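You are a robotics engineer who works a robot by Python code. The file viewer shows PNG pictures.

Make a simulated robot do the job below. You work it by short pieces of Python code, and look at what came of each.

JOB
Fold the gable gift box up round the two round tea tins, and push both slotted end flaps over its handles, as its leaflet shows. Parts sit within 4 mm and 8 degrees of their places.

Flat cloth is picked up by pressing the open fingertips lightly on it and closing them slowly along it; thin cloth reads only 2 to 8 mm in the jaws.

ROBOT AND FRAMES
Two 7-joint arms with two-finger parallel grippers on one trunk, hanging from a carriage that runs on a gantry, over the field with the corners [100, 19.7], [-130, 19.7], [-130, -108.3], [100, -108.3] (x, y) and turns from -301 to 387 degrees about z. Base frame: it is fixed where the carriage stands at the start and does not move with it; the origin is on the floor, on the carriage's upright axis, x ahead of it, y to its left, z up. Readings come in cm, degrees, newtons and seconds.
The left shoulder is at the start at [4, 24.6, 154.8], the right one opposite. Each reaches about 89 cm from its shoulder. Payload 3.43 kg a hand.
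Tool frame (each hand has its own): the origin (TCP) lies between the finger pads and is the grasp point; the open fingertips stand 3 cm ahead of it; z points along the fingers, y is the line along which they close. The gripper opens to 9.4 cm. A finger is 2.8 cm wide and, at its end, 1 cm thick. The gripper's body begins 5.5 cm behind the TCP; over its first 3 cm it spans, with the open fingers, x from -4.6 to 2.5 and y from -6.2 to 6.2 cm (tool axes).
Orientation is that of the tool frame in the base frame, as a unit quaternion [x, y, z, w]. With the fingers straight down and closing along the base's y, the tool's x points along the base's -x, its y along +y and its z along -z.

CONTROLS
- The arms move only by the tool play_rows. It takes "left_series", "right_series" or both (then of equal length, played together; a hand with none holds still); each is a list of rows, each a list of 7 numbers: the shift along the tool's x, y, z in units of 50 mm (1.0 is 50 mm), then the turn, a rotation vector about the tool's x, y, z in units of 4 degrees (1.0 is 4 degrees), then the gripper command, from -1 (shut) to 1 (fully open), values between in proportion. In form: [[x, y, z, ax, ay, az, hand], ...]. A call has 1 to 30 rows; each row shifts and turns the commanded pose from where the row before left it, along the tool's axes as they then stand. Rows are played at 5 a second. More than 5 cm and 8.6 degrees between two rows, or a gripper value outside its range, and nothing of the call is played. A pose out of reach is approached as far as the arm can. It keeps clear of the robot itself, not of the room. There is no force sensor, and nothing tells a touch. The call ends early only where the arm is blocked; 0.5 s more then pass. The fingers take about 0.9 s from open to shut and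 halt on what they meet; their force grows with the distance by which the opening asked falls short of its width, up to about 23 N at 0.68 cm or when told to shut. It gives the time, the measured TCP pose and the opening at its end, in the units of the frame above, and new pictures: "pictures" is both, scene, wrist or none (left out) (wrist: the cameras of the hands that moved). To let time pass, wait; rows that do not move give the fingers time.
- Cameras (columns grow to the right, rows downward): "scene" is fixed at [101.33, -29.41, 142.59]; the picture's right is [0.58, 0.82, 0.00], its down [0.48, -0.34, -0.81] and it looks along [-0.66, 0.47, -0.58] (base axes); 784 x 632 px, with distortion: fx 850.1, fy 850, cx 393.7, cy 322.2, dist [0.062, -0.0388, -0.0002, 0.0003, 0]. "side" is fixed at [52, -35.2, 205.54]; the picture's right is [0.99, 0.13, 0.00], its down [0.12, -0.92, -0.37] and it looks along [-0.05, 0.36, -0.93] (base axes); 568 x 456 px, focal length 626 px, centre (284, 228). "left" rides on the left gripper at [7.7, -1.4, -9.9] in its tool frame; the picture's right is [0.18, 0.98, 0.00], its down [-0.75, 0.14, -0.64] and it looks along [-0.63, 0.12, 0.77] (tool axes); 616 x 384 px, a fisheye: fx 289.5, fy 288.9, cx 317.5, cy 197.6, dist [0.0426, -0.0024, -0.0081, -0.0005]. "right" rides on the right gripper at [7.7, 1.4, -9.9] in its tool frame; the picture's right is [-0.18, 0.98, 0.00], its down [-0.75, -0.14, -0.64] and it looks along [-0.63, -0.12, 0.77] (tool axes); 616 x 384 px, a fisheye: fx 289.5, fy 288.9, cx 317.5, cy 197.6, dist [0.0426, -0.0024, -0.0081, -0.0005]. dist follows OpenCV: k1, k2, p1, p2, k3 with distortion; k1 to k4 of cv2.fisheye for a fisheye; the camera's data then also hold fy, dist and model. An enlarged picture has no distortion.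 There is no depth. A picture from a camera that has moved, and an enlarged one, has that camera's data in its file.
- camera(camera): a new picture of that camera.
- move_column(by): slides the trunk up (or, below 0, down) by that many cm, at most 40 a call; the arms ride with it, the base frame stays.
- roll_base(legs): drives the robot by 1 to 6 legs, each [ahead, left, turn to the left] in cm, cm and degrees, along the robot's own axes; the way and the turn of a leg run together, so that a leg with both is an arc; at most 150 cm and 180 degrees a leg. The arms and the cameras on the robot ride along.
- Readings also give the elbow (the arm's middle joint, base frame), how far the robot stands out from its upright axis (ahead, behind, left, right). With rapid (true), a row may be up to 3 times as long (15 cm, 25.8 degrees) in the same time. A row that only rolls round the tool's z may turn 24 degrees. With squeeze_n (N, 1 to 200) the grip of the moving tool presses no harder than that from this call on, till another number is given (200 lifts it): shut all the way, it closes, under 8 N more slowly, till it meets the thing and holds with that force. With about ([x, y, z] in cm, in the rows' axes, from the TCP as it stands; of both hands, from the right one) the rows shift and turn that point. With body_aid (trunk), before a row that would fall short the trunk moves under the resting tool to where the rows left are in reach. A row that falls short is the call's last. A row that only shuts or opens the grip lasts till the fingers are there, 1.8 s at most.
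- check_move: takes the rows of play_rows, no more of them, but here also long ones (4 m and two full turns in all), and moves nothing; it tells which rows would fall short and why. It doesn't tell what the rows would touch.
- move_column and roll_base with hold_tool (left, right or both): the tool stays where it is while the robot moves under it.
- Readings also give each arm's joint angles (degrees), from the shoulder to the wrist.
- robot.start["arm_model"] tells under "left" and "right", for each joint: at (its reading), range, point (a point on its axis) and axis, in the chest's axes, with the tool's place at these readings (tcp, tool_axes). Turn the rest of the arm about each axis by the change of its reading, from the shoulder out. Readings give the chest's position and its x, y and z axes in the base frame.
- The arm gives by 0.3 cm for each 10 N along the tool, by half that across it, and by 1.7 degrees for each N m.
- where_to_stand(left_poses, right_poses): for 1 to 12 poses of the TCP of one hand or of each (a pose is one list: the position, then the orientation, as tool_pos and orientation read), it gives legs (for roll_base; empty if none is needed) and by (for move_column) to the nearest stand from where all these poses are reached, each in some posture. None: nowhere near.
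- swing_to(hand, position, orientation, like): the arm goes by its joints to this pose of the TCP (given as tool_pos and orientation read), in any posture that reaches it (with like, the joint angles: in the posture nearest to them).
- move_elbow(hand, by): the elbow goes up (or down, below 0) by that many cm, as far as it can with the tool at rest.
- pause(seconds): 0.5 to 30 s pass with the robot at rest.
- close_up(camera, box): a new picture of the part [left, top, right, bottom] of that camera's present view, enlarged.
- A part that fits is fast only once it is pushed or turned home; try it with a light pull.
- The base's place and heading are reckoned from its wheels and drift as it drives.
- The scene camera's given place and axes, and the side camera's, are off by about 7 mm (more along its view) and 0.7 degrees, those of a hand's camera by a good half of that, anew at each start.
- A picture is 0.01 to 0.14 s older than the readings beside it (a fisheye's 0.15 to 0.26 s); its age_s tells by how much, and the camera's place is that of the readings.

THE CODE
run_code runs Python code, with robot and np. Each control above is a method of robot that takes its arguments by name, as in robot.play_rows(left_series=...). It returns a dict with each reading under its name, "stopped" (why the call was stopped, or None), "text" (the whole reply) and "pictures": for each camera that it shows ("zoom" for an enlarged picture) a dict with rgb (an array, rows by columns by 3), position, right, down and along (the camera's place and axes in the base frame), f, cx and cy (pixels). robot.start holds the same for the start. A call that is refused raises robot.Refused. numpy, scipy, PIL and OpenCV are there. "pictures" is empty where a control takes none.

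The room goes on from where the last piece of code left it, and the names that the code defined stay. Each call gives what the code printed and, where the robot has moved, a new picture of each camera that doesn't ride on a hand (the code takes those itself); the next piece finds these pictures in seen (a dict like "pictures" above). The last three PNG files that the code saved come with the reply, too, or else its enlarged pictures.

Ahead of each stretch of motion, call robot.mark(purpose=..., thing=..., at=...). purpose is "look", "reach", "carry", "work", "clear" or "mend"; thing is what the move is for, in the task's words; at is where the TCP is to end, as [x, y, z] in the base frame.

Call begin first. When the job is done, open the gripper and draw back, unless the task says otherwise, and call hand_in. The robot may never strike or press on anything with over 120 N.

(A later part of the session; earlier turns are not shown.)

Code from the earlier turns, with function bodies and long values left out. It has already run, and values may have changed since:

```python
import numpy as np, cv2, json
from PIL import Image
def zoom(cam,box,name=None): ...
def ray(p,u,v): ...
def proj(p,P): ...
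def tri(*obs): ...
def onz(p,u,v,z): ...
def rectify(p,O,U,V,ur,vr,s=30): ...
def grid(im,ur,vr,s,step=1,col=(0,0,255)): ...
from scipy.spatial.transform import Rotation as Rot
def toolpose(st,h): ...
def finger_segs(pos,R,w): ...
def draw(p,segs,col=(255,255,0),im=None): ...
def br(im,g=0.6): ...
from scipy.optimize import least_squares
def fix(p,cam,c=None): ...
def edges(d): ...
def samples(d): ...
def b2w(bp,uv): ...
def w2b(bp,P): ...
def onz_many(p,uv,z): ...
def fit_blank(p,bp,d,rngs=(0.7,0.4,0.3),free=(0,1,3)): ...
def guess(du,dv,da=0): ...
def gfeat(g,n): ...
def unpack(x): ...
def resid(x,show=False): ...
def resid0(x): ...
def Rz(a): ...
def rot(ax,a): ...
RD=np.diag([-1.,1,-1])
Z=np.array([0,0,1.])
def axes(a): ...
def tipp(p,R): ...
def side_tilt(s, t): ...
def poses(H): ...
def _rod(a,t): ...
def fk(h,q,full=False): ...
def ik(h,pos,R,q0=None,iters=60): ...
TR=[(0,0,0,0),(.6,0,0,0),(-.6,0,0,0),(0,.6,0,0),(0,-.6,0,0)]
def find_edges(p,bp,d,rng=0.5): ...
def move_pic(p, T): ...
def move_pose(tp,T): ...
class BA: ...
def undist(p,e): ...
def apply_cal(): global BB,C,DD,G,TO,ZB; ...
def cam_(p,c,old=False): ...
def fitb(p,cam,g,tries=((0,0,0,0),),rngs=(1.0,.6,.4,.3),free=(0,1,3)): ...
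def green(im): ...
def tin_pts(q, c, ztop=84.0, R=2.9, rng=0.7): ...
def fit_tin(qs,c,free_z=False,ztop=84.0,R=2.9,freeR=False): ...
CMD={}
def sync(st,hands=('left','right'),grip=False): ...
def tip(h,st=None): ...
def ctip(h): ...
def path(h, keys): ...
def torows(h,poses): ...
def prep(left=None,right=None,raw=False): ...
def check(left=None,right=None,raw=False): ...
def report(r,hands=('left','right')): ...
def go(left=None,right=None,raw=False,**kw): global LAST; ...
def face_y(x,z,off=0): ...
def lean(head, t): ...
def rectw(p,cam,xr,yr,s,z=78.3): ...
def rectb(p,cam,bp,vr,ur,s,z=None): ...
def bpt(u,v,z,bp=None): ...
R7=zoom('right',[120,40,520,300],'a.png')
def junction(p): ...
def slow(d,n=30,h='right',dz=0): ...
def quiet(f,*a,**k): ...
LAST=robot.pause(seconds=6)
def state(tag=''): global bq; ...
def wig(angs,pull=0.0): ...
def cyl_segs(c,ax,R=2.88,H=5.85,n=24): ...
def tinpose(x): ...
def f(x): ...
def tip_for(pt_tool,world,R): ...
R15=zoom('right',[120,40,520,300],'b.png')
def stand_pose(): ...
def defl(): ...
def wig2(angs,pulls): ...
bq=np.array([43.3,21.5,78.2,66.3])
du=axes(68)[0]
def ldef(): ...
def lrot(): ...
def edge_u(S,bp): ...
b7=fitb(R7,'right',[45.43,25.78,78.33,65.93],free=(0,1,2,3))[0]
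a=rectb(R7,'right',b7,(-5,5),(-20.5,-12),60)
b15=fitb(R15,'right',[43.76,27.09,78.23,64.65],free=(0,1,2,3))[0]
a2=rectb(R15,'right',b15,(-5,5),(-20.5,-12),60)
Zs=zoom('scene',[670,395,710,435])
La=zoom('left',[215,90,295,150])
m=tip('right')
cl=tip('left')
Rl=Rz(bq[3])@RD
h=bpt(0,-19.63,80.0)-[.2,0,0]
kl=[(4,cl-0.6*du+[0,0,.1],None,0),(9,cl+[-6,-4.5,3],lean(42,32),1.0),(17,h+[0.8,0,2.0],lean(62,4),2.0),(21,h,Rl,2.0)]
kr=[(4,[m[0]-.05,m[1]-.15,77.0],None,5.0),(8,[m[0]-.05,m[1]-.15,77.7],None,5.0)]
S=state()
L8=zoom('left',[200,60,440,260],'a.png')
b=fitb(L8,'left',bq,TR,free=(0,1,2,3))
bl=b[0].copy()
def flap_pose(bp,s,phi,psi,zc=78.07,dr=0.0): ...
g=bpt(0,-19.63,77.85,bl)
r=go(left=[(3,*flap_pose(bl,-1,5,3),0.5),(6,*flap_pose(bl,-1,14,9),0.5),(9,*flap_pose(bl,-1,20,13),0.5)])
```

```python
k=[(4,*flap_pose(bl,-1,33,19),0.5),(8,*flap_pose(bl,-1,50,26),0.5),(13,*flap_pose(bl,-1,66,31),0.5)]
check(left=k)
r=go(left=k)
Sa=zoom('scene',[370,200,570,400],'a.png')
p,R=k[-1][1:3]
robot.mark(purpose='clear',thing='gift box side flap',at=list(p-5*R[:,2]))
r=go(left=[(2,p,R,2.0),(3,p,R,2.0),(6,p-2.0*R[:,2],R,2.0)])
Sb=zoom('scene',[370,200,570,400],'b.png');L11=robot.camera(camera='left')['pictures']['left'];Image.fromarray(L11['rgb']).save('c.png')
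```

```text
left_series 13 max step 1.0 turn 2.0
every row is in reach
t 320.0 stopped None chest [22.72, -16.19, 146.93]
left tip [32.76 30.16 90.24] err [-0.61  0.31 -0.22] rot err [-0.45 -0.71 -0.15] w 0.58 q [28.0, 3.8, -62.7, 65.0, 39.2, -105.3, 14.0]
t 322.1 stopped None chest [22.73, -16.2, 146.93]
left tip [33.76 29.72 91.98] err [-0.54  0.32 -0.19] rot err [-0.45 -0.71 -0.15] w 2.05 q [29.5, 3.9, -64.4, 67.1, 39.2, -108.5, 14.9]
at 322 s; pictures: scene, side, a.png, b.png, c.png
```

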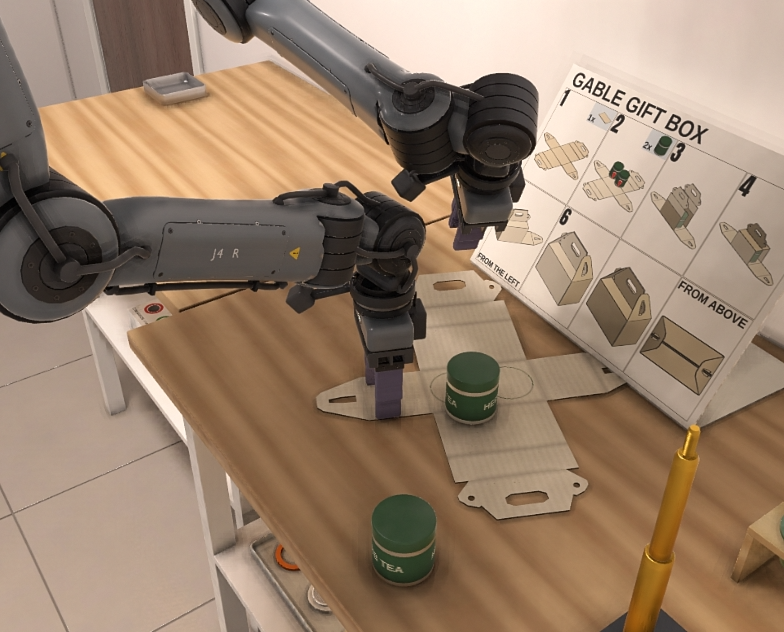

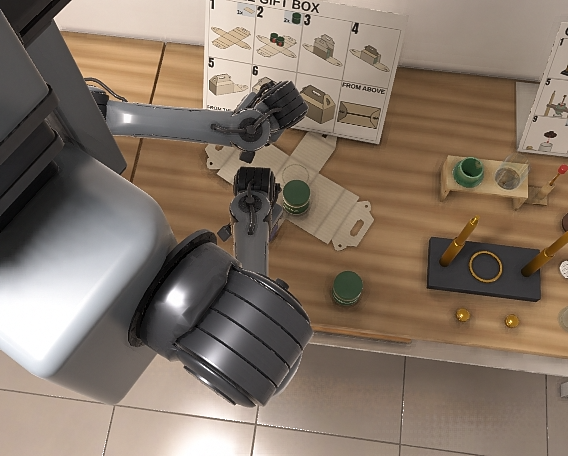

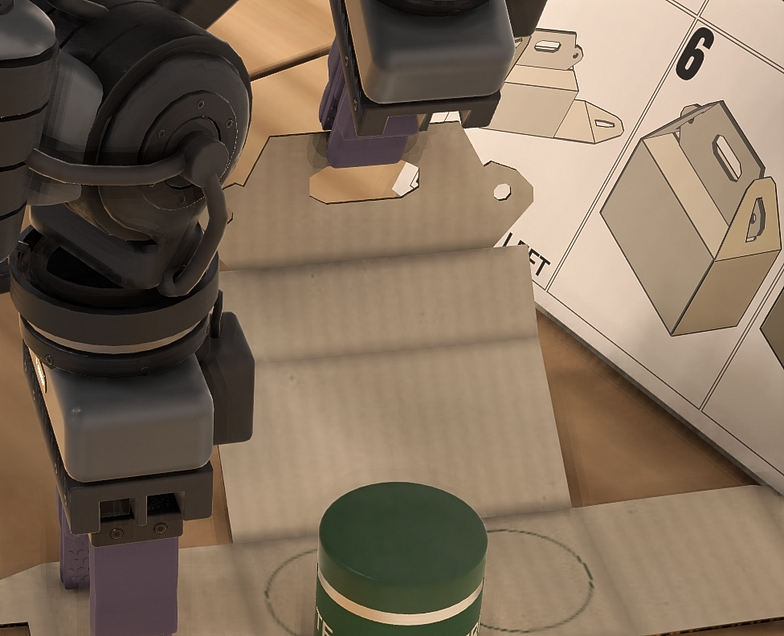

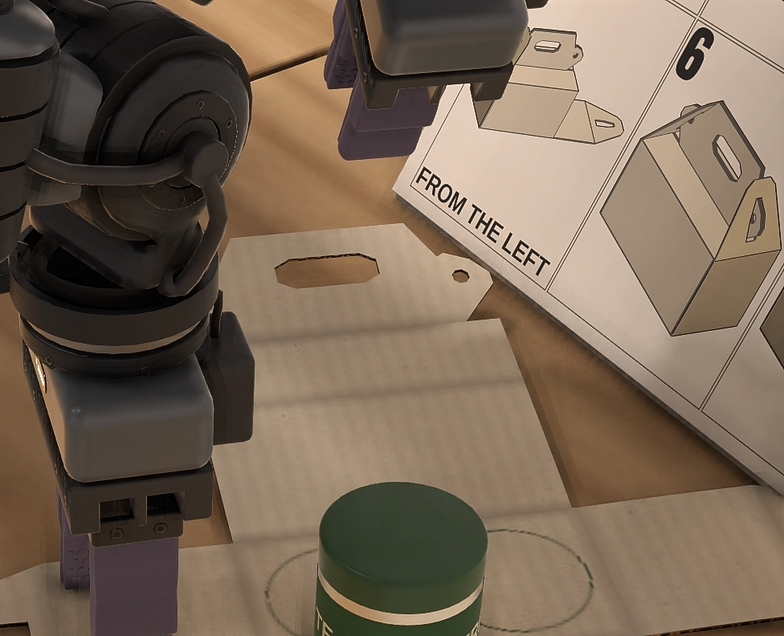

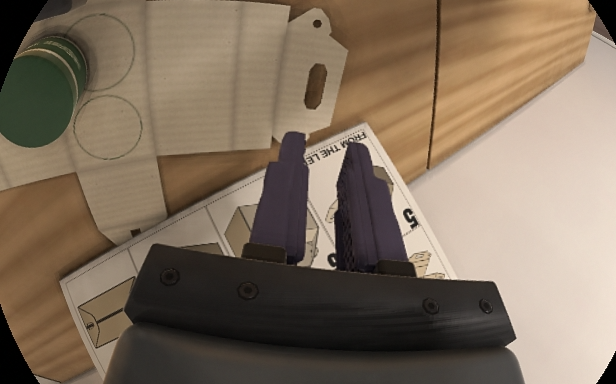

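```python
def side_pts(bp,s,a1,a2,a3):
    U_,V_=axes(bp[3]);O_=np.array([bp[0],bp[1],78.12]);d=lambda a:s*V_*np.cos(np.radians(a))+Z*np.sin(np.radians(a))
    P0=O_+s*3.87*V_;P1=P0+7.3*d(a1);P2=P1+3.65*d(a2);H=lambda u,w:P2+w*d(a3)+u*U_
    return dict(b=P0+6.72*U_,r1=P1+6.72*U_,r2=P2+6.72*U_,hole=H(5.52,2.3),top=H(3.75,5.51),holeN=H(-5.52,2.3),topN=H(-3.75,5.51),bN=P0-6.72*U_,r1N=P1-6.72*U_,r2N=P2-6.72*U_)
def fit_side(p,cam,bp,s,ob,x0=(20,20,20)):
    q=cam_(p,cam)
    f=lambda x:np.concatenate([proj(q,side_pts(bp,s,*x)[k])[0]-v for k,v in ob.items()])
    s_=least_squares(f,x0);return s_.x.round(1),np.abs(s_.fun).max().round(1)
Sx2=zoom('scene',[290,270,650,560]);bs=fitb(Sx2,'scene',[44.67,24.56,78.17,64.4])[0];print(bs)
print('held',fit_side(Sa,'scene',bs,-1,dict(r1=(540,338),r2=(529,246),hole=(503,191),top=(459,123),topN=(269,136)),(50,50,50)))
print('free',fit_side(Sb,'scene',bs,-1,dict(r1=(523,379),r2=(500,320),hole=(461,276),top=(404,224))))
Sc=zoom('scene',[370,200,570,400],'a.png')
```

```text
[44.56 24.75 78.17 63.94]
held (array([30.5, 58.4, 79.8]), np.float64(5.0))
free (array([ 7.2,  8.4, 18.8]), np.float64(2.0))
at 322 s; pictures: a.png
```

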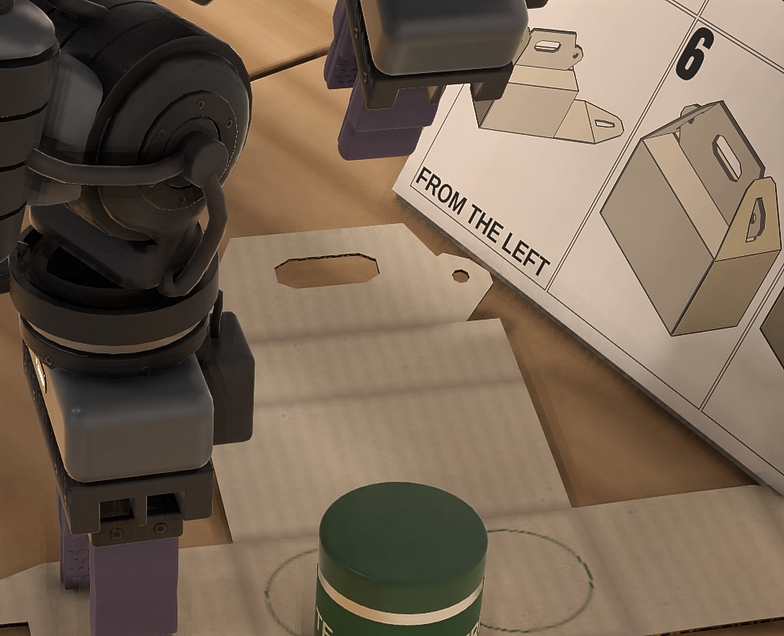

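```python
sync(LAST,['left'])
def stilt(bp,s,t): return rot(axes(bp[3])[0],-s*t)@Rz(bp[3])@RD   # t>0 hand leans inward
def top_edge(a1,a2,a3):
    c=lambda a:np.array([np.cos(np.radians(a)),np.sin(np.radians(a))]);return np.array([3.87,0.1])+7.3*c(a1)+3.65*c(a2)+5.51*c(a3)
def under(v,z,t,s,bp,u=2.0,w=0.0):
    # fingertip centre such that the inward finger's outer tip edge lies at (v,z)
    R=stilt(bp,s,t);yv=R[:,1]*np.sign(R[:,1]@(-s*axes(bp[3])[1]))
    return bpt(u,s*v,78+z,bp)-(w/2+0.9)*yv,R
for a in[(7,8,19),(20,31,50),(40,58,80),(60,78,98),(78,92,100)]: print(a,top_edge(*a))
k=[(5,bpt(1.0,-19.0,90.5,bl),stilt(bl,-1,12),0),(11,bpt(2,-23.5,84.0,bl),stilt(bl,-1,-20),0),(16,*under(21.2,1.7,-35,-1,bl),0),(19,*under(18.6,1.7,-35,-1,bl),0)]
k2=[(4,*under(16.3,6.2,-35,-1,bl),0),(8,*under(11.6,10.0,-33,-1,bl),0),(12,*under(7.6,11.0,-30,-1,bl),0),(16,*under(5.6,10.6,-28,-1,bl),0)]
check(left=k+[(t+19,*x) for t,*x in k2[:2]])
robot.mark(purpose='reach',thing='gift box side flap',at=list(k[-1][1]-3*k[-1][2][:,2]))
```

```text
(7, 8, 19) [19.94  3.29]
(20, 31, 50) [17.4  8.7]
(40, 58, 80) [12.35 13.31]
(60, 78, 98) [ 7.51 15.45]
(78, 92, 100) [ 4.3  16.31]
left_series 27 max step 2.1 turn 5.9
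every row is in reach
at 322 s; pictures: scene, side
```

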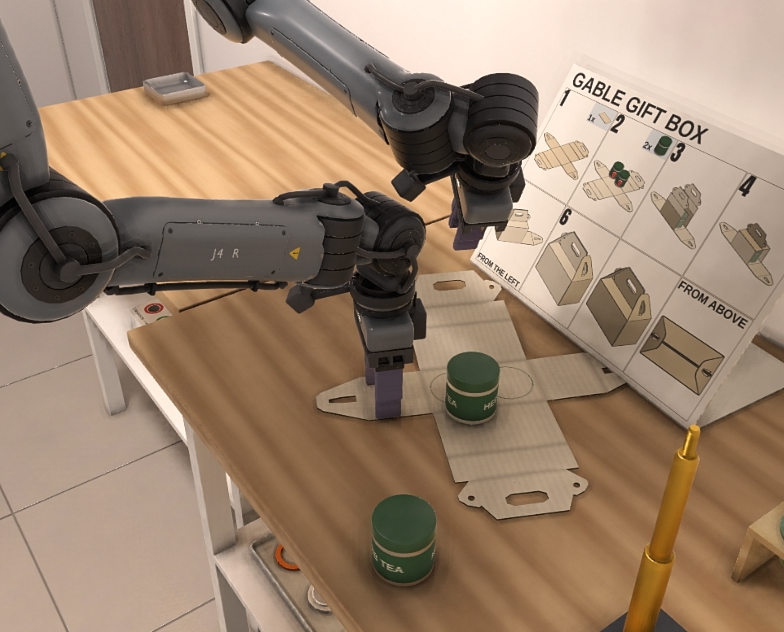

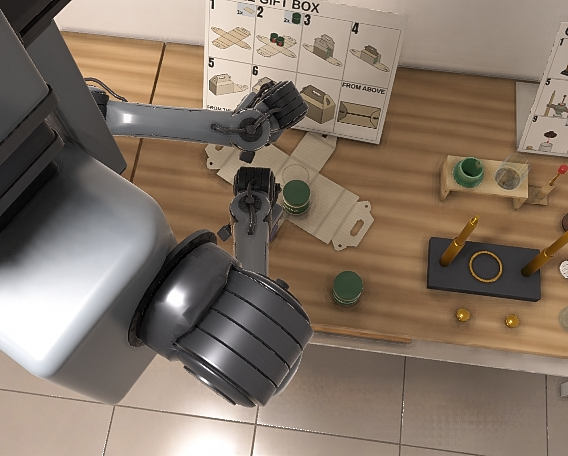

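```python
r=go(left=k)
La=robot.camera(camera='left')['pictures']['left']
robot.mark(purpose='work',thing='gift box side flap',at=list(k2[-1][1]-3*k2[-1][2][:,2]))
r=go(left=k2)
Sa=zoom('scene',[370,180,570,400],'a.png');Lb=robot.camera(camera='left')['pictures']['left']
Image.fromarray(np.hstack([La['rgb'],Lb['rgb']])).save('b.png')
```

```text
t 327.3 stopped None chest [22.72, -16.2, 146.92]
left tip [28.09 34.65 78.98] err [ 0.05  0.02 -0.21] rot err [-0.17 -0.25 -0.1 ] w 0.0 q [22.3, -6.9, 43.1, 43.5, -33.7, -74.6, -3.2]
t 331.5 stopped None chest [22.72, -16.19, 146.9]
left tip [39.67 29.   88.14] err [-0.04 -0.04 -0.05] rot err [ 0.11 -0.24 -0.02] w 0.0 q [15.3, -11.0, 14.0, 65.2, -61.3, -74.1, 50.9]
at 332 s; pictures: scene, side, a.png, b.png
```

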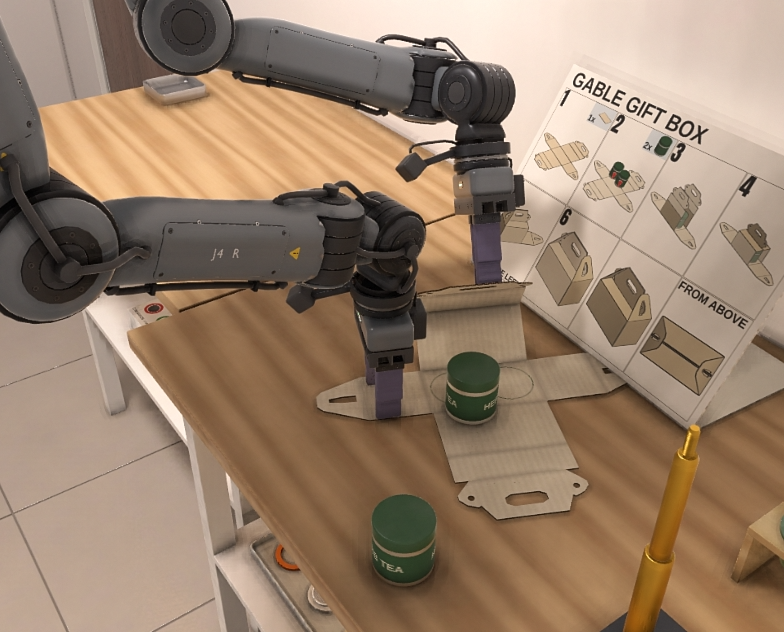

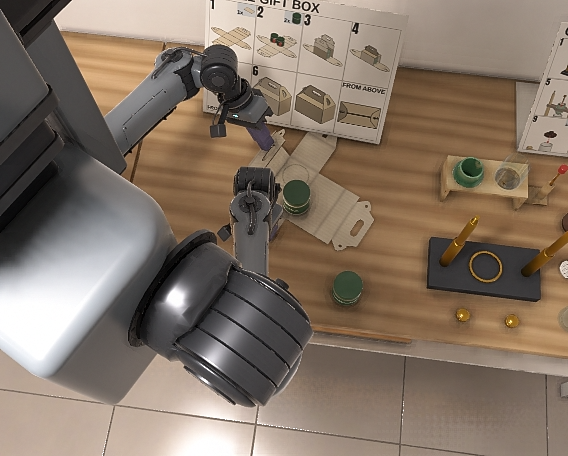

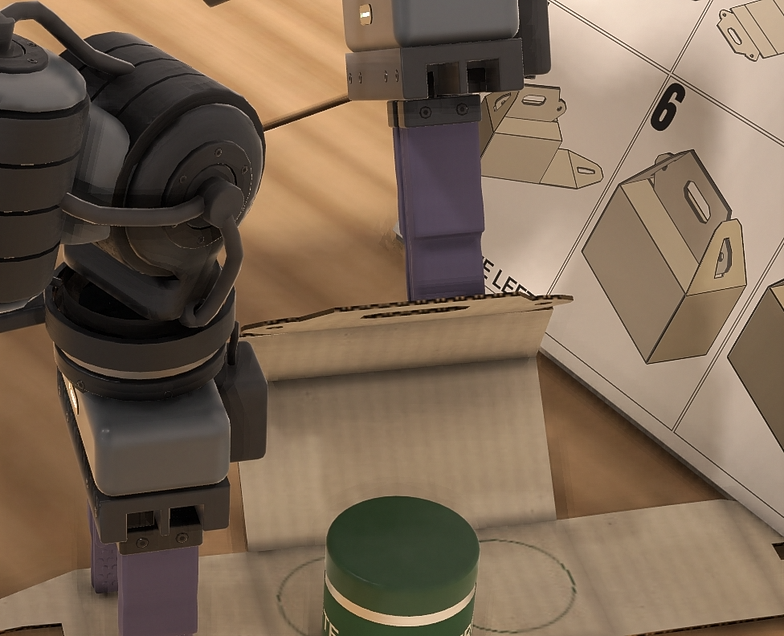

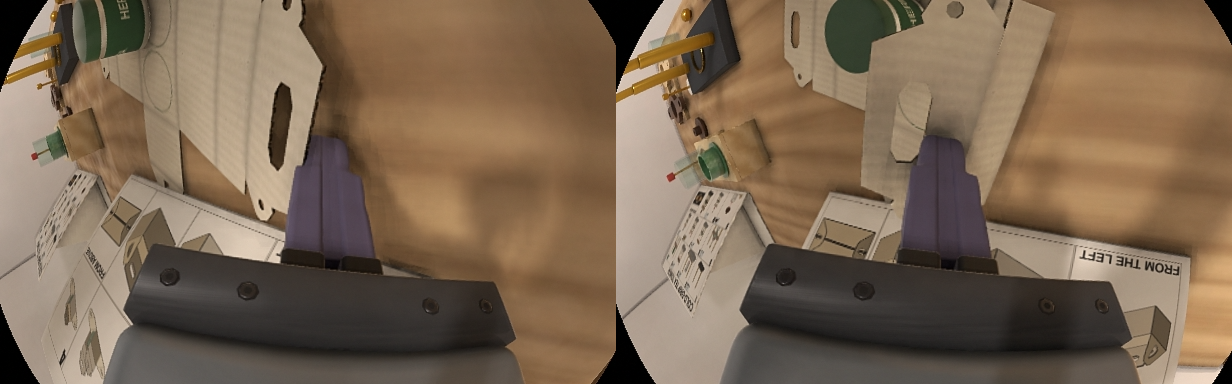

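```python
print(fit_side(Sa,'scene',bs,-1,dict(r1=(537,358),r2=(553,306),top=(493,296),topN=(312,311)),(40,90,140)))
Lz=zoom('left',[200,0,460,220],'a.png');q=cam_(Lz,'left')
def side_segs(bp,s,a):
    P=side_pts(bp,s,*a);return [(P[x],P[y]) for x,y in[('b','r1'),('r1','r2'),('r2','r2N'),('r1','r1N'),('bN','r1N'),('r1N','r2N'),('top','topN'),('hole','holeN'),('b','bN')]]
a=fit_side(Sa,'scene',bs,-1,dict(r1=(537,358),r2=(553,306),top=(493,296),topN=(312,311)),(40,90,140))[0]
Image.fromarray(draw(q,side_segs(bl,-1,a))).save('b.png');print(top_edge(*a))
```

```text
(array([ 34.3, 107.2, 139.1]), np.float64(13.7))
[ 4.66 11.31]
at 332 s; pictures: a.png, b.png
```

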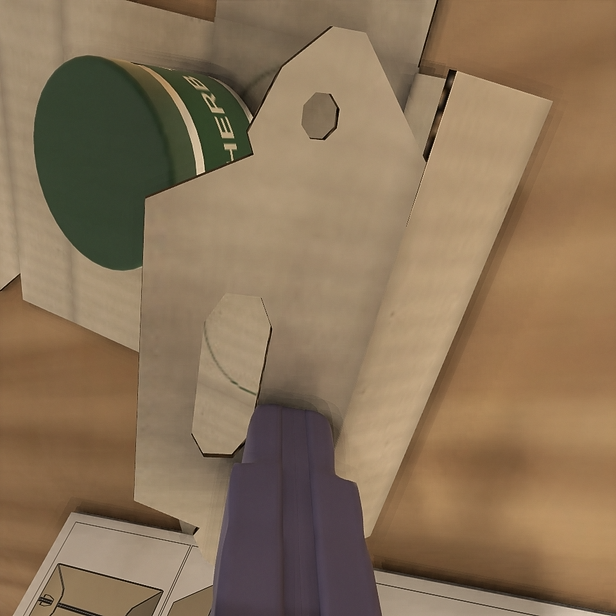

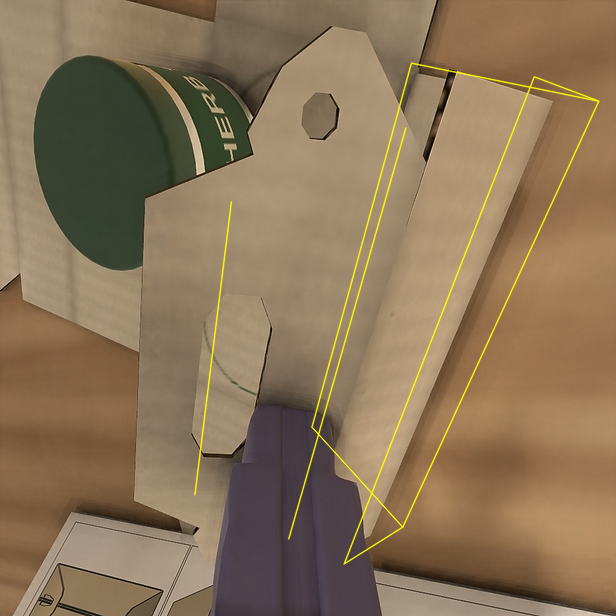

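```python
a,e=fit_side(Lz,'left',bl,-1,dict(r1N=(551,101),r2N=(456,71),holeN=(320,116),topN=(146,198),top=(135,499)),(50,110,140));print(a,e,top_edge(*a))
print(proj(cam_(Sa,'scene'),list(side_pts(bs,-1,*a).values())))
```

```text
[ 45.9 113.8 134. ] 16.2 [ 3.65 12.65]
[[555.74 517.17]
 [533.26 349.79]
 [550.67 303.77]
 [537.67 293.82]
 [516.12 279.32]
 [273.41 317.54]
 [330.99 295.76]
 [247.53 548.92]
 [227.53 378.23]
 [235.8  332.24]]
at 332 s; pictures: none, as the robot has not moved
```

```python
sync(LAST,['left']);c=ctip('right')
robot.mark(purpose='clear',thing='gift box side flap',at=list(bpt(-6,-21,95,bl)))
k=[(4,*under(11,10.5,-28,-1,bl),0),(8,*under(17.5,8.5,-24,-1,bl),0),(12,bpt(-1,-21.5,90,bl),stilt(bl,-1,-12),3),(17,bpt(-9,-17,94,bl),stilt(bl,-1,0),9.4)]
kr=[(8,c,None,5),(12,c+[0.5,0,5],None,6),(17,c+[7,3,14],lean(72,12),9.4)]
r=go(left=k,right=kr)
robot.mark(purpose='mend',thing='leaflet',at=[56,38,83.5])
LAST=robot.move_column(by=-4);sync(LAST);report(LAST)
S=state();Image.fromarray(S['rgb']).save('a.png')
Ps=stand_pose();Image.fromarray(grid(rectify(Ps,[0,0,78.3],[1,0,0],[0,1,0],(18,68),(32,47),24),(18,68),(32,47),24)).save('b.png')
Sa=zoom('scene',[370,200,570,400],'c.png')
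```

```text
t 334.8 stopped None chest [22.71, -16.21, 146.98]
left tip [24.9  32.18 90.65] err [-0.97  8.71 -3.4 ] rot err [-4.48 -9.46  0.21] w 4.3 q [9.6, -12.2, 25.7, 84.5, -69.9, -95.8, 48.0]
right tip [40.86 13.91 84.46] err [-5.6  -2.15 -7.17] rot err [-10.07   3.81  -5.4 ] w 6.72 q [-1.5, 1.0, -37.0, 86.5, 6.4, -83.6, 26.9]
t 335.9 stopped None chest [22.68, -16.08, 142.84]
left tip [24.91 32.1  86.72] err [0. 0. 0.] rot err [0. 0. 0.] w 4.3 q [9.4, -12.5, 25.8, 85.0, -68.7, -96.0, 46.7]
right tip [41.02 13.85 80.57] err [0. 0. 0.] rot err [0. 0. 0.] w 6.72 q [-1.3, 1.6, -36.4, 86.8, 1.0, -83.8, 31.8]
 blank [44.61 24.71 78.3  63.69] 141 0.04 grip at [-11.32   1.59]
at 339 s; pictures: scene, side, a.png, b.png, c.png
```

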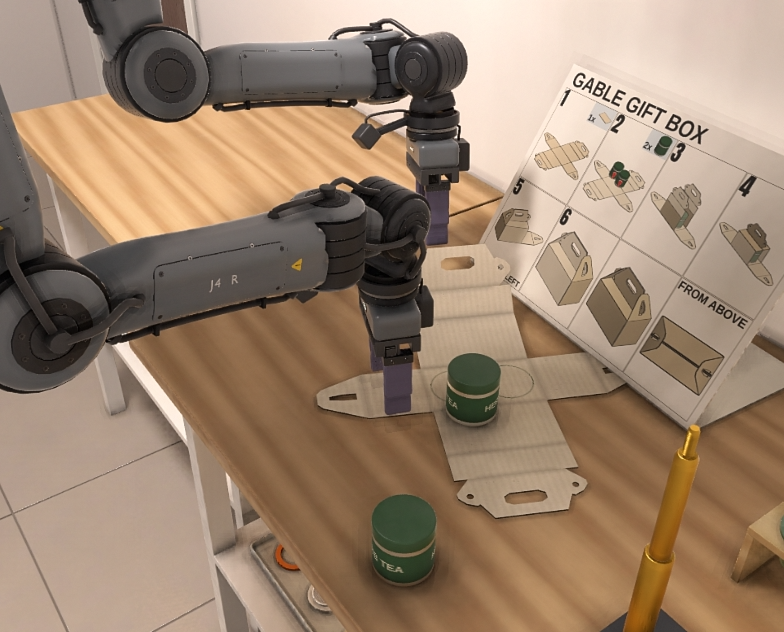

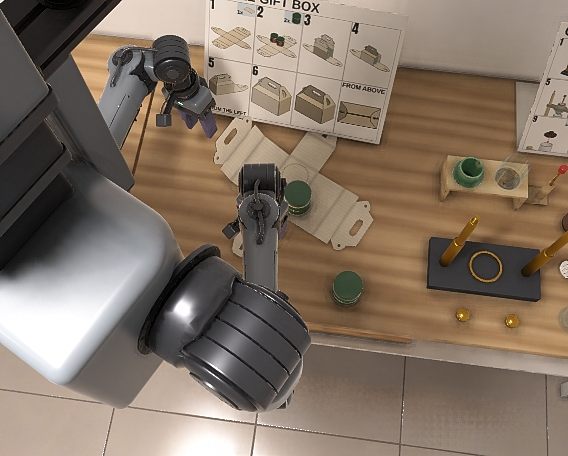

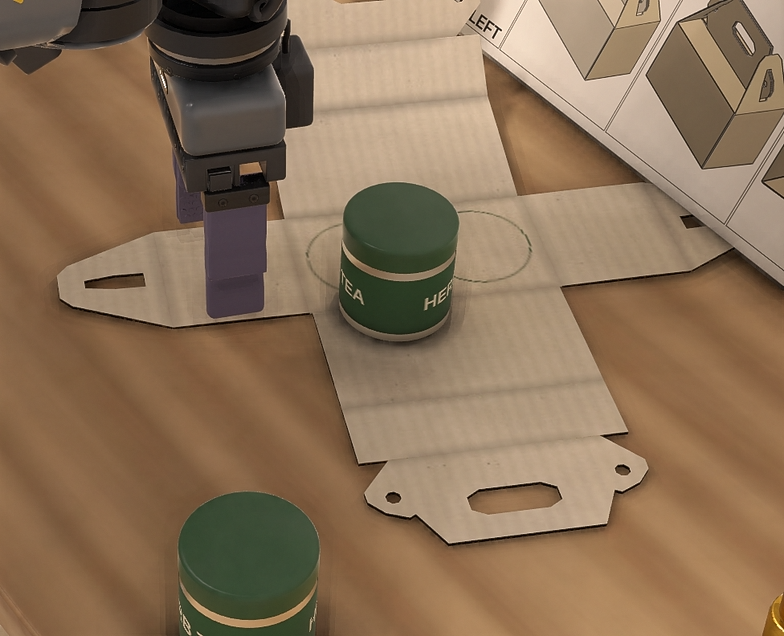

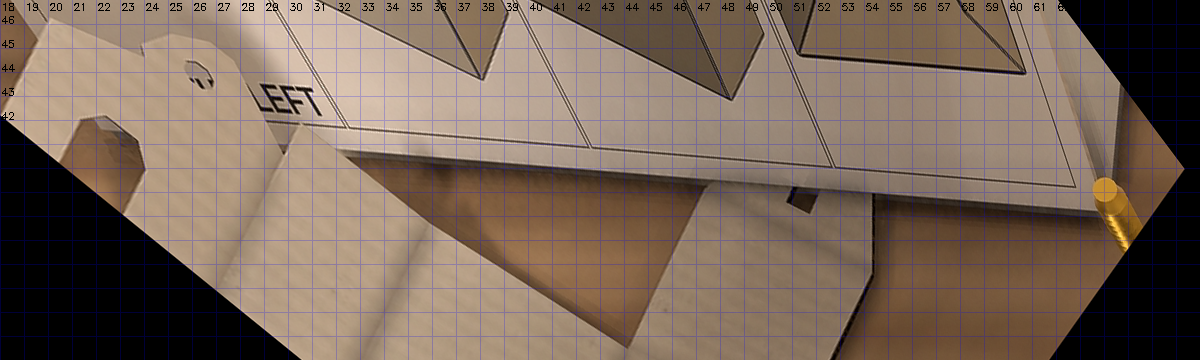

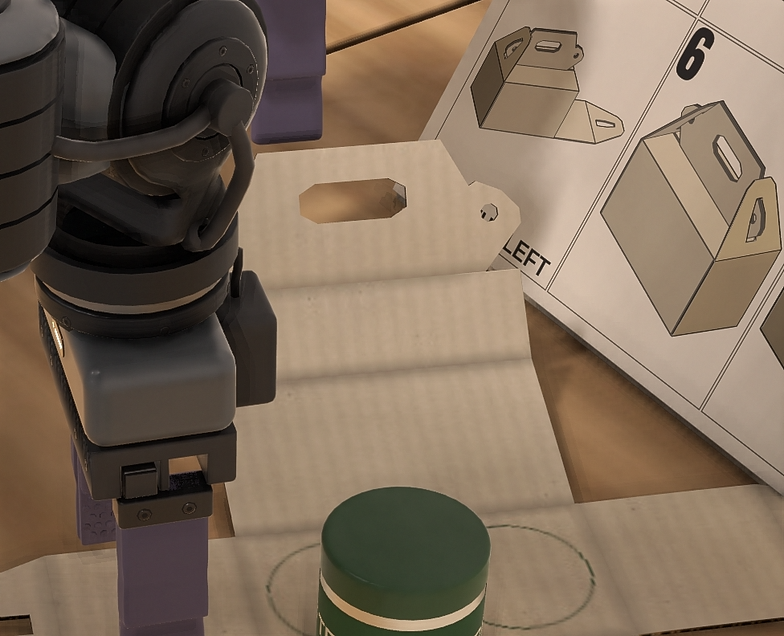

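```python
print(r['text'][:600])
_go=go
class Short(Exception): pass
def go(left=None,right=None,raw=False,tol=2.2,pre=True,**kw):
    if pre:
        P,A=prep(left,right,raw);t=robot.check_move(**A)['text']
        if 'every row is in reach' not in t: raise Short('not played: '+t)
    r=_go(left=left,right=right,raw=raw,**kw)
    bad=[h for h,k in(('left',left),('right',right)) if k and np.linalg.norm(toolpose(r,h)[0]-CMD[h][0])>tol]
    if bad or r['stopped']:
        print(r['text']);raise Short(str(bad))
    return r
bs=fitb(S,'scene',np.r_[bq[:2],78.17,bq[3]])[0]
aL=fit_side(Sa,'scene',bs,-1,dict(r1=(531,358),r2=(522,268),hole=(489,212),top=(441,141)),(20,45,60));print(aL,top_edge(*aL[0]))
def foot_y(x): return 39.85+(x-42)*(-1.7/21.5)
hs=90-4.6;Rs=lean(hs,46)
# open fingertips' upper tip edges on the face
nS=np.array([*(-0.866*axes(hs)[0][:2]),0.5]);F0=np.array([56.5,foot_y(56.5),78.38])
def on_face(z,gap):
    p=np.array([56.5,0,z]);off=max((s*1.4*Rs[:,0])@(-nS) for s in(-1,1))
    p[1]=F0[1]+(gap+off-nS[2]*(z-F0[2]))/nS[1];return p
pr=on_face(81.5,0.0);print(pr,Rs[:,0],nS@Rs[:,0],nS@Rs[:,2])
c=ctip('right')
kr=[(4,c+[1,-0.5,6.0],lean(66,3),8),(12,[54,24,87.5],lean(80,30),9.4),(18,pr+[-.3,-3,1.5],lean(hs,44),9.4),(22,pr+[0,-.3,0],Rs,9.4)]
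g=bpt(-8.8,0,79.5,bs)
kl=[(4,ctip('left')+[-1.5,-3,1.5],None,6),(12,bpt(-13,-15,88,bs),stilt(bs,-1,-3),9.4),(19,bpt(-10,-2,84,bs),Rz(64)@RD,9.4),(24,g,Rz(64)@RD,9.4)]
check(left=kl,right=kr)
```

```text
time: 334.8
left_tool_pos: [24.41, 32.41, 93.6]
left_orientation: [-0.532, 0.842, -0.077, 0.049]
left_gripper_width: 4.3
left_joint angles: [9.6, -12.2, 25.7, 84.5, -69.9, -95.8, 48.0]
left_elbow: [11.43, 3.28, 114.23]
left hand out of reach, approached as far as the arm can: row 13 (row 13: the arm would meet the robot's body; short by 0.7 cm and 1.0 degrees)
right_tool_pos: [40.83, 13.85, 87.46]
right_orientation: [-0.549, 0.836, 0.006, 0.009]
right_gripper_width: 6.72
right_joint angles: [-1.5, 1.0, -37.0, 86.5, 6.4, -83.6, 26.9]
right_elbow: [46.04, -21.85, 112.98]
left joints allow a turn
(array([16.7, 58.9, 57.9]), np.float64(3.3)) [15.68  9.99]
[56.5  40.12 81.5 ] [-0.06 -0.69 -0.72] 0.24190424864816584 -0.9702774523227704
left_series 24 max step 2.6 turn 1.3
right_series 24 max step 2.7 turn 4.9
left hand would fall short: row 1, 2, 3, 4, 5, 6, 7, 8, 9, 10, 11, 12 (row 1: the arm would meet the robot's body; short by 0.5 cm and 0.0 degrees; the last pose is in reach with the trunk moved by -30.0 cm; with body_aid the robot looks for a place from which the rows are in reach)
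at 342 s; pictures: scene, side
```

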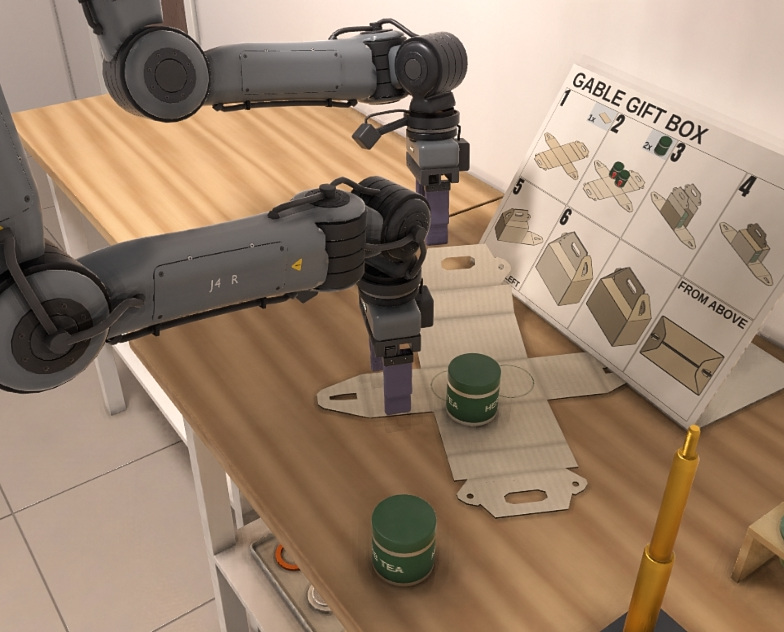

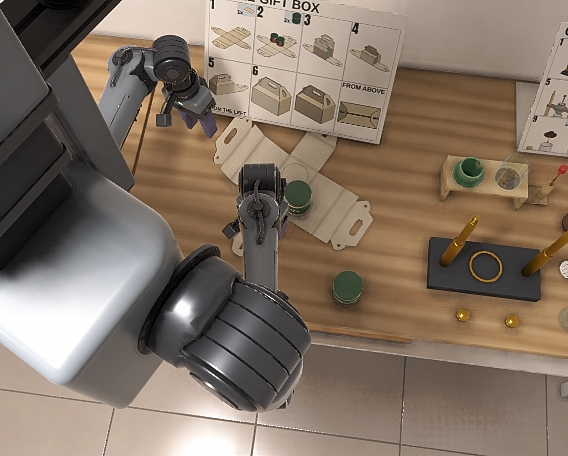

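```python
c=ctip('left')
for name,kl in dict(
 a=[(5,c+[0,0,4.5],stilt(bs,-1,8),6),(13,bpt(-10,-14,90.5,bs),stilt(bs,-1,8),9.4),(19,bpt(-10,-2,85,bs),Rz(64)@RD,9.4),(24,g,Rz(64)@RD,9.4)],
 b=[(5,c+[-2,0,1],stilt(bs,-1,10),6),(13,bpt(-12,-15,88,bs),stilt(bs,-1,10),9.4),(19,bpt(-10,-2,84,bs),Rz(64)@RD,9.4),(24,g,Rz(64)@RD,9.4)],
 c=[(5,c+[-4,2,0],stilt(bs,-1,5),6),(13,bpt(-12,-15,88,bs),stilt(bs,-1,10),9.4),(19,bpt(-10,-2,84,bs),Rz(64)@RD,9.4),(24,g,Rz(64)@RD,9.4)]).items():
    print(name);check(left=kl,right=kr)
```

```text
a
left_series 24 max step 2.7 turn 5.5
right_series 24 max step 2.7 turn 4.9
every row is in reach
b
left_series 24 max step 2.8 turn 6.1
right_series 24 max step 2.7 turn 4.9
every row is in reach
c
left_series 24 max step 2.8 turn 4.3
right_series 24 max step 2.7 turn 4.9
every row is in reach
at 345 s; pictures: scene, side
```

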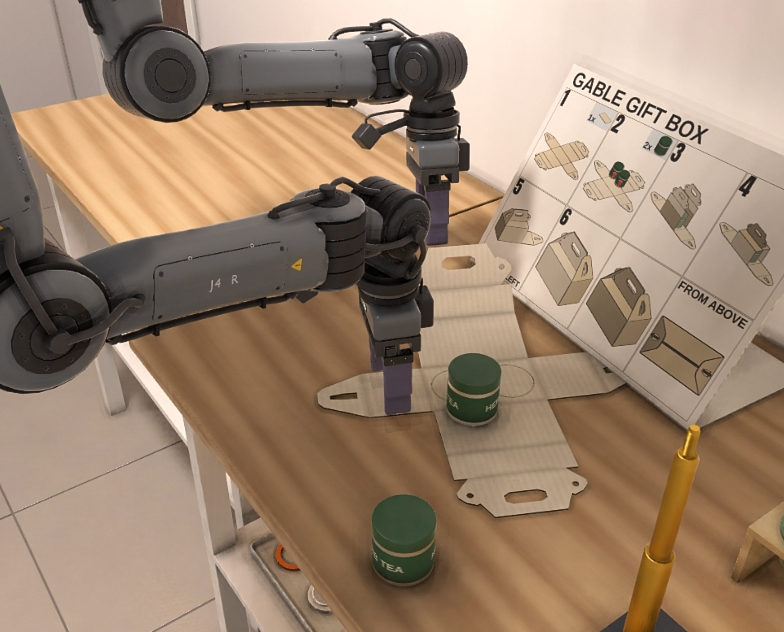

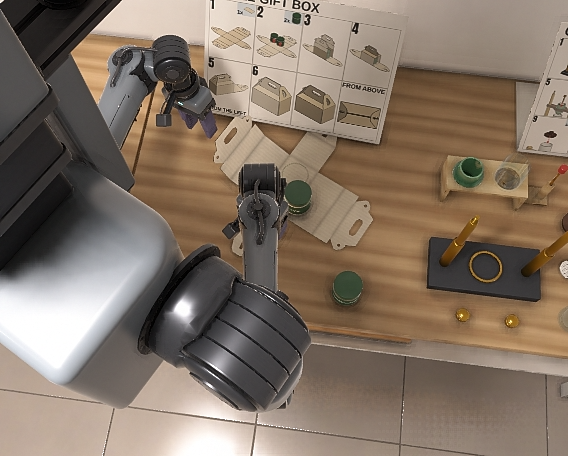

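```python
kl=[(5,c+[0,0,4.5],stilt(bs,-1,8),6),(13,bpt(-10,-14,90.5,bs),stilt(bs,-1,8),9.4),(19,bpt(-10,-2,85,bs),Rz(64)@RD,9.4),(24,g,Rz(64)@RD,9.4)]
robot.mark(purpose='mend',thing='gift box blank',at=list(g+[0,0,1.5]))
r=go(left=kl,right=kr)
S=state();Image.fromarray(S['rgb']).save('a.png')
L12=zoom('left',[120,40,520,300]);R16=zoom('right',[120,20,520,300]);Image.fromarray(np.hstack([L12['rgb'],R16['rgb']])).save('b.png')
b=fitb(L12,'left',bq,TR,free=(0,1,2,3));print(b[0],len(b[1]),b[2],w2b(b[0],tip('left')))
```

```text
t 350.2 stopped None chest [22.69, -16.09, 142.82]
left tip [40.58 16.85 79.41] err [-0.   -0.07 -0.09] rot err [ 0.01  0.41 -0.15] w 9.36 q [12.5, -0.3, -38.3, 71.1, -41.2, -78.8, 79.3]
right tip [56.27 39.89 81.32] err [-0.24  0.07 -0.17] rot err [-0.14 -0.49  0.17] w 9.25 q [24.8, -1.2, -28.0, 44.9, -4.7, -21.6, 11.3]
 blank [44.49 25.11 78.3  62.96] 131 0.033 grip at [18.51  3.78]
[44.02 25.36 78.27 62.52] 48 0.015859112454792212 [[-9.14  0.88]]
at 353 s; pictures: scene, side, a.png, b.png
```

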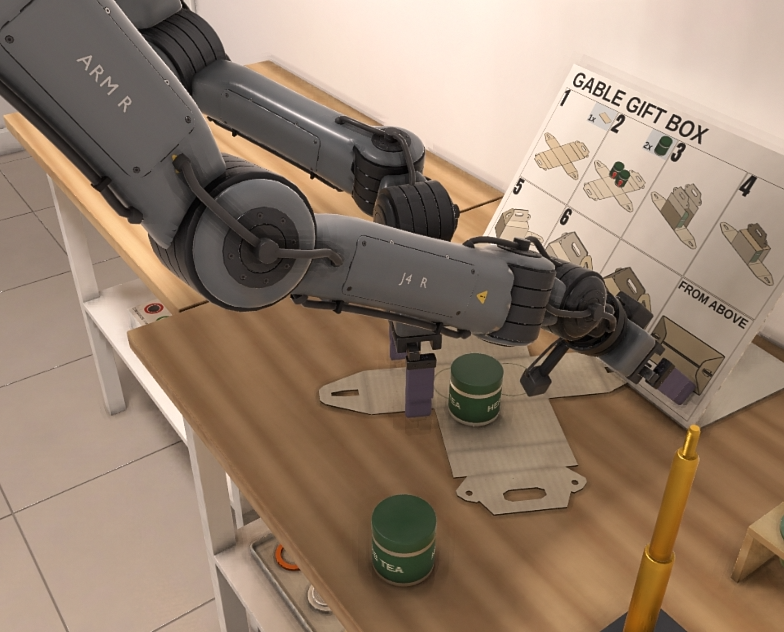

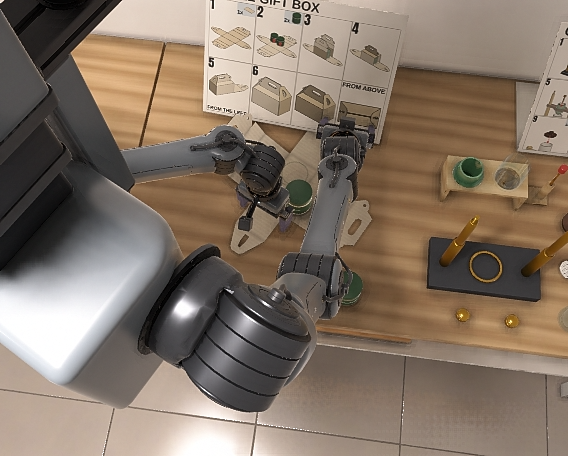

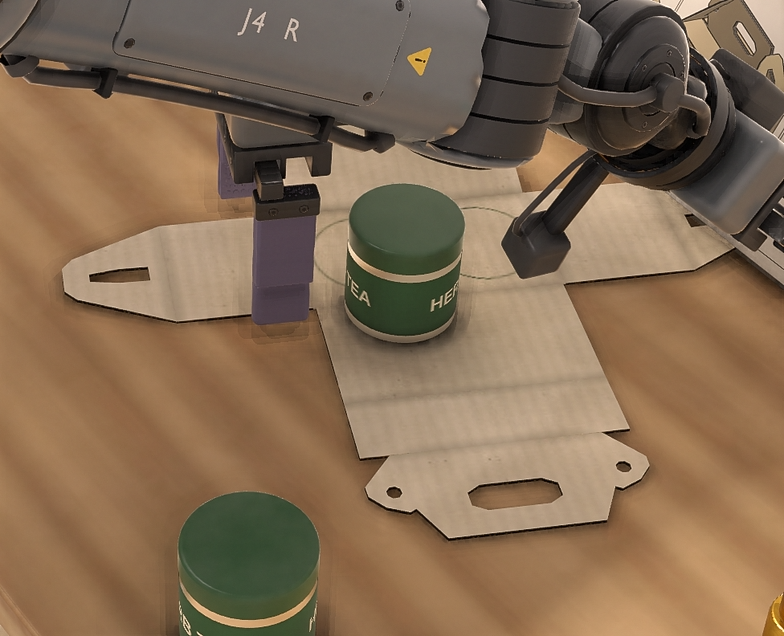

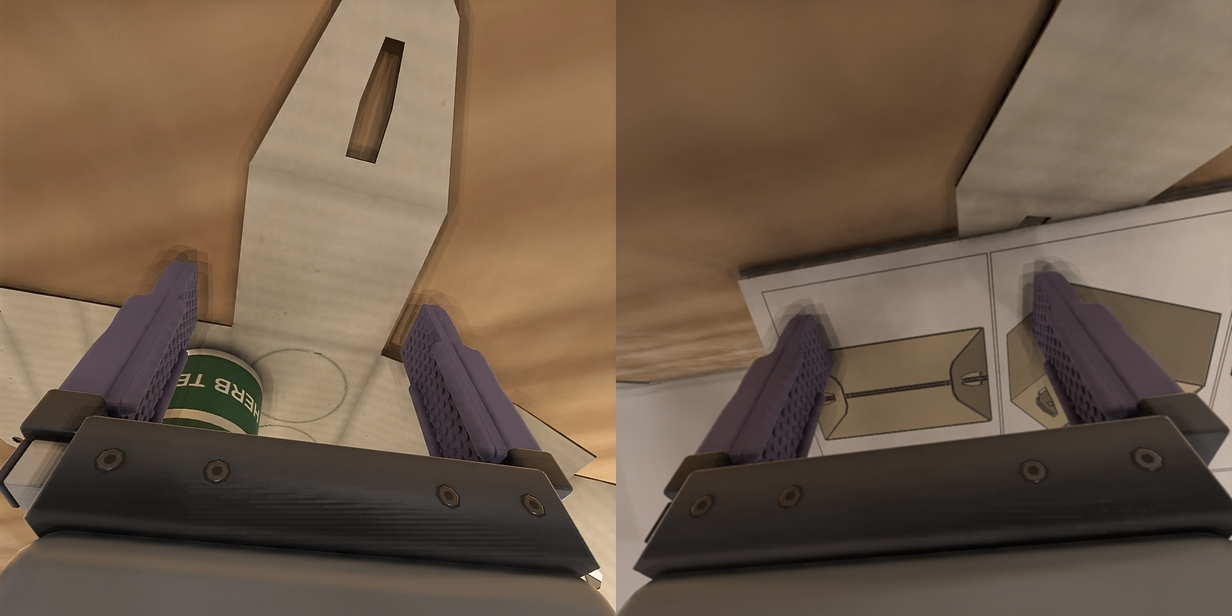

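```python
sync(LAST);bl=b[0].copy();bl[3]-=0.2;Rq=Rz(bl[3])@RD;g=bpt(-8.6,0,77.88,bl)
r=go(left=[(3,g+[0,0,.7],Rq,9.4),(5,g,Rq,9.4),(7,None,None,8.2),(11,None,None,6.5),(13,None,None,6.5)],right=[(6,ctip('right')+[0.05,0.5,0],None,9.4)])
assert 7.4<r['left_gripper_width']<7.8
K=bpt(14.05,-3.87,78.2,bl)-0.8*axes(75)[0];print(K)
def swing(angs,pulls,dz=0):
    p,R,w=CMD['left'];out=[];ub=R[:,0]*[1,1,0];ub/=np.linalg.norm(ub);n=len(angs)
    for i,(a,d) in enumerate(zip(angs,pulls)):
        Q=Rz(a);out.append((K+Q@(p+ub*d-K)+[0,0,dz*min(1,(i+1)/8)],Q@R,w))
    return go(left=out,raw=True,tol=2.6)
def tooldefl(h):
    p,R=toolpose(LAST,h);Rc=CMD[h][1];return Rc.T@(p-CMD[h][0]),np.degrees(Rot.from_matrix(Rc.T@R).as_rotvec())
n=30;r=swing(np.interp(np.arange(1,n+1),[0,5,30],[0,0,-6.5]),np.interp(np.arange(1,n+1),[0,7,30],[0,1.5,1.6]),dz=0.25)
print(tooldefl('left'),tooldefl('right'))
Rj=zoom('right',[200,20,480,200],'a.png');Lj=zoom('left',[120,40,520,300],'b.png')
```

```text
t 360.2 stopped None chest [22.71, -16.11, 142.82]
left tip [40.03 17.7  78.02] err [ 0.01 -0.05  0.14] rot err [ 0.16 -0.04 -0.15] w 7.61 q [13.8, 0.9, -39.6, 68.7, -40.2, -75.4, 77.3]
right tip [56.3  40.35 81.44] err [ 0.   -0.05  0.1 ] rot err [0.38 0.43 0.19] w 9.26 q [25.8, -1.6, -27.7, 43.1, -5.5, -20.5, 11.4]
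[46.91 38.83 78.2 ]
t 366.4 stopped None chest [22.7, -16.12, 142.82]
left tip [36.74 17.33 78.17] err [-0.06 -0.01  0.04] rot err [-0.1  -0.31  0.49] w 6.59 q [9.9, 4.8, -37.4, 75.3, -45.3, -75.8, 74.4]
(array([ 0.04,  0.05, -0.04]), array([ 0.31, -0.1 , -0.49])) (array([-0.15,  0.07, -0.29]), array([-0.47, -0.25, -0.06]))
at 367 s; pictures: scene, side, a.png, b.png
```

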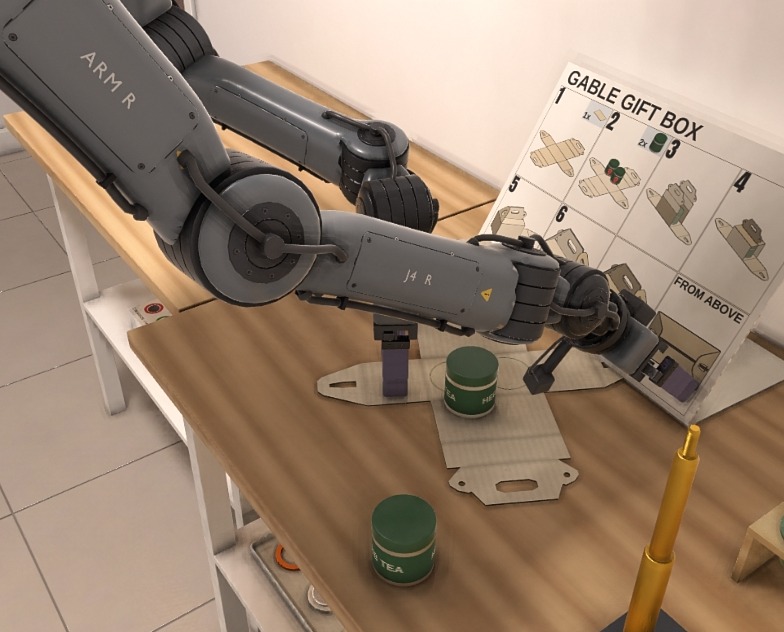

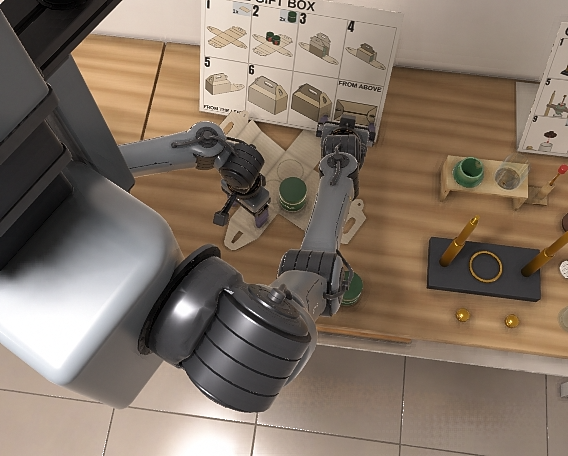

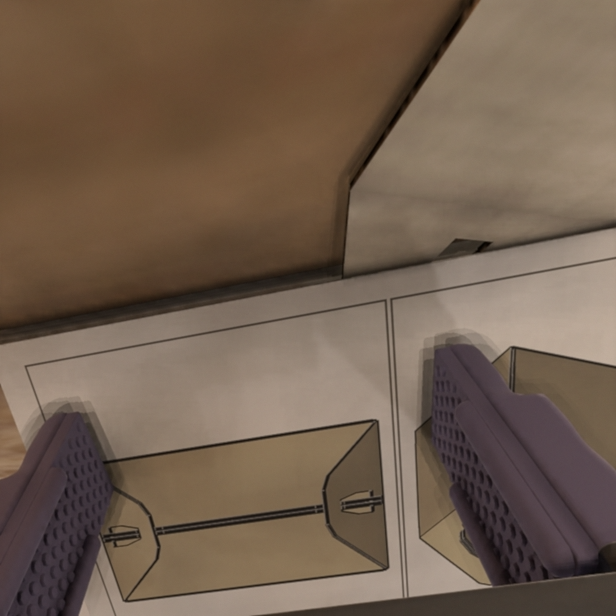

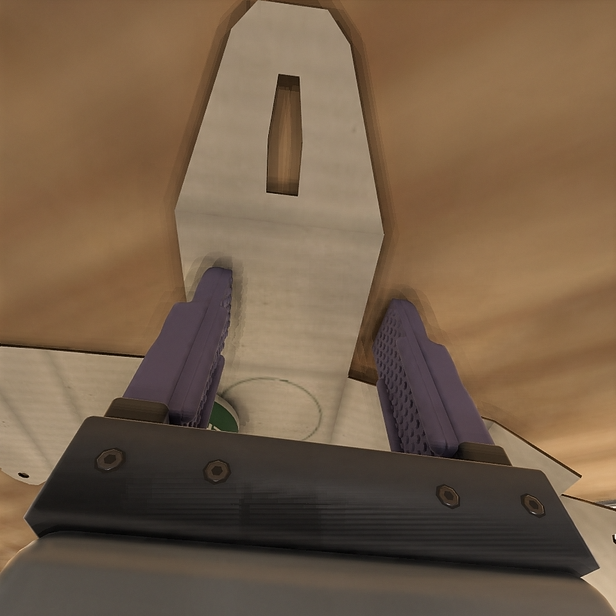

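```python
sync(LAST,['left'])
Lj=zoom('left',[120,40,520,300]);b=fitb(Lj,'left',[43.5,25.3,78.25,60.5],TR+[(0,0,0,2),(0,0,0,-2)],free=(0,1,2,3));print(b[0],len(b[1]),b[2],w2b(b[0],tip('left')))
bl=b[0].copy();Rq=Rz(bl[3])@RD;g=bpt(-8.6,0,77.85,bl);c=ctip('left')
r=go(left=[(2,c+[0,0,.7],None,8.0),(6,g+[0,0,1.0],Rq,9.4),(9,g,Rq,9.4),(11,None,None,8.2),(15,None,None,6.5),(17,None,None,6.5)])
Lj=zoom('left',[120,40,520,300],'a.png');b=fitb(Lj,'left',bl,TR,free=(0,1,2,3));print(b[0],len(b[1]),b[2],w2b(b[0],tip('left')))
Rj=zoom('right',[200,20,480,200],'b.png')
```

```text
[43.01 25.75 78.26 61.41] 44 0.01137711281429965 [[-10.4   -1.48]]
t 376.0 stopped None chest [22.73, -16.11, 142.82]
left tip [38.97 18.3  78.05] err [0.08 0.1  0.2 ] rot err [-0.06  0.1  -0.08] w 7.59 q [12.6, 2.0, -38.1, 70.3, -41.0, -75.7, 75.6]
[42.93 25.87 78.24 61.78] 43 0.012541031685599613 [[-8.54  0.1 ]]
at 378 s; pictures: scene, side, a.png, b.png
```

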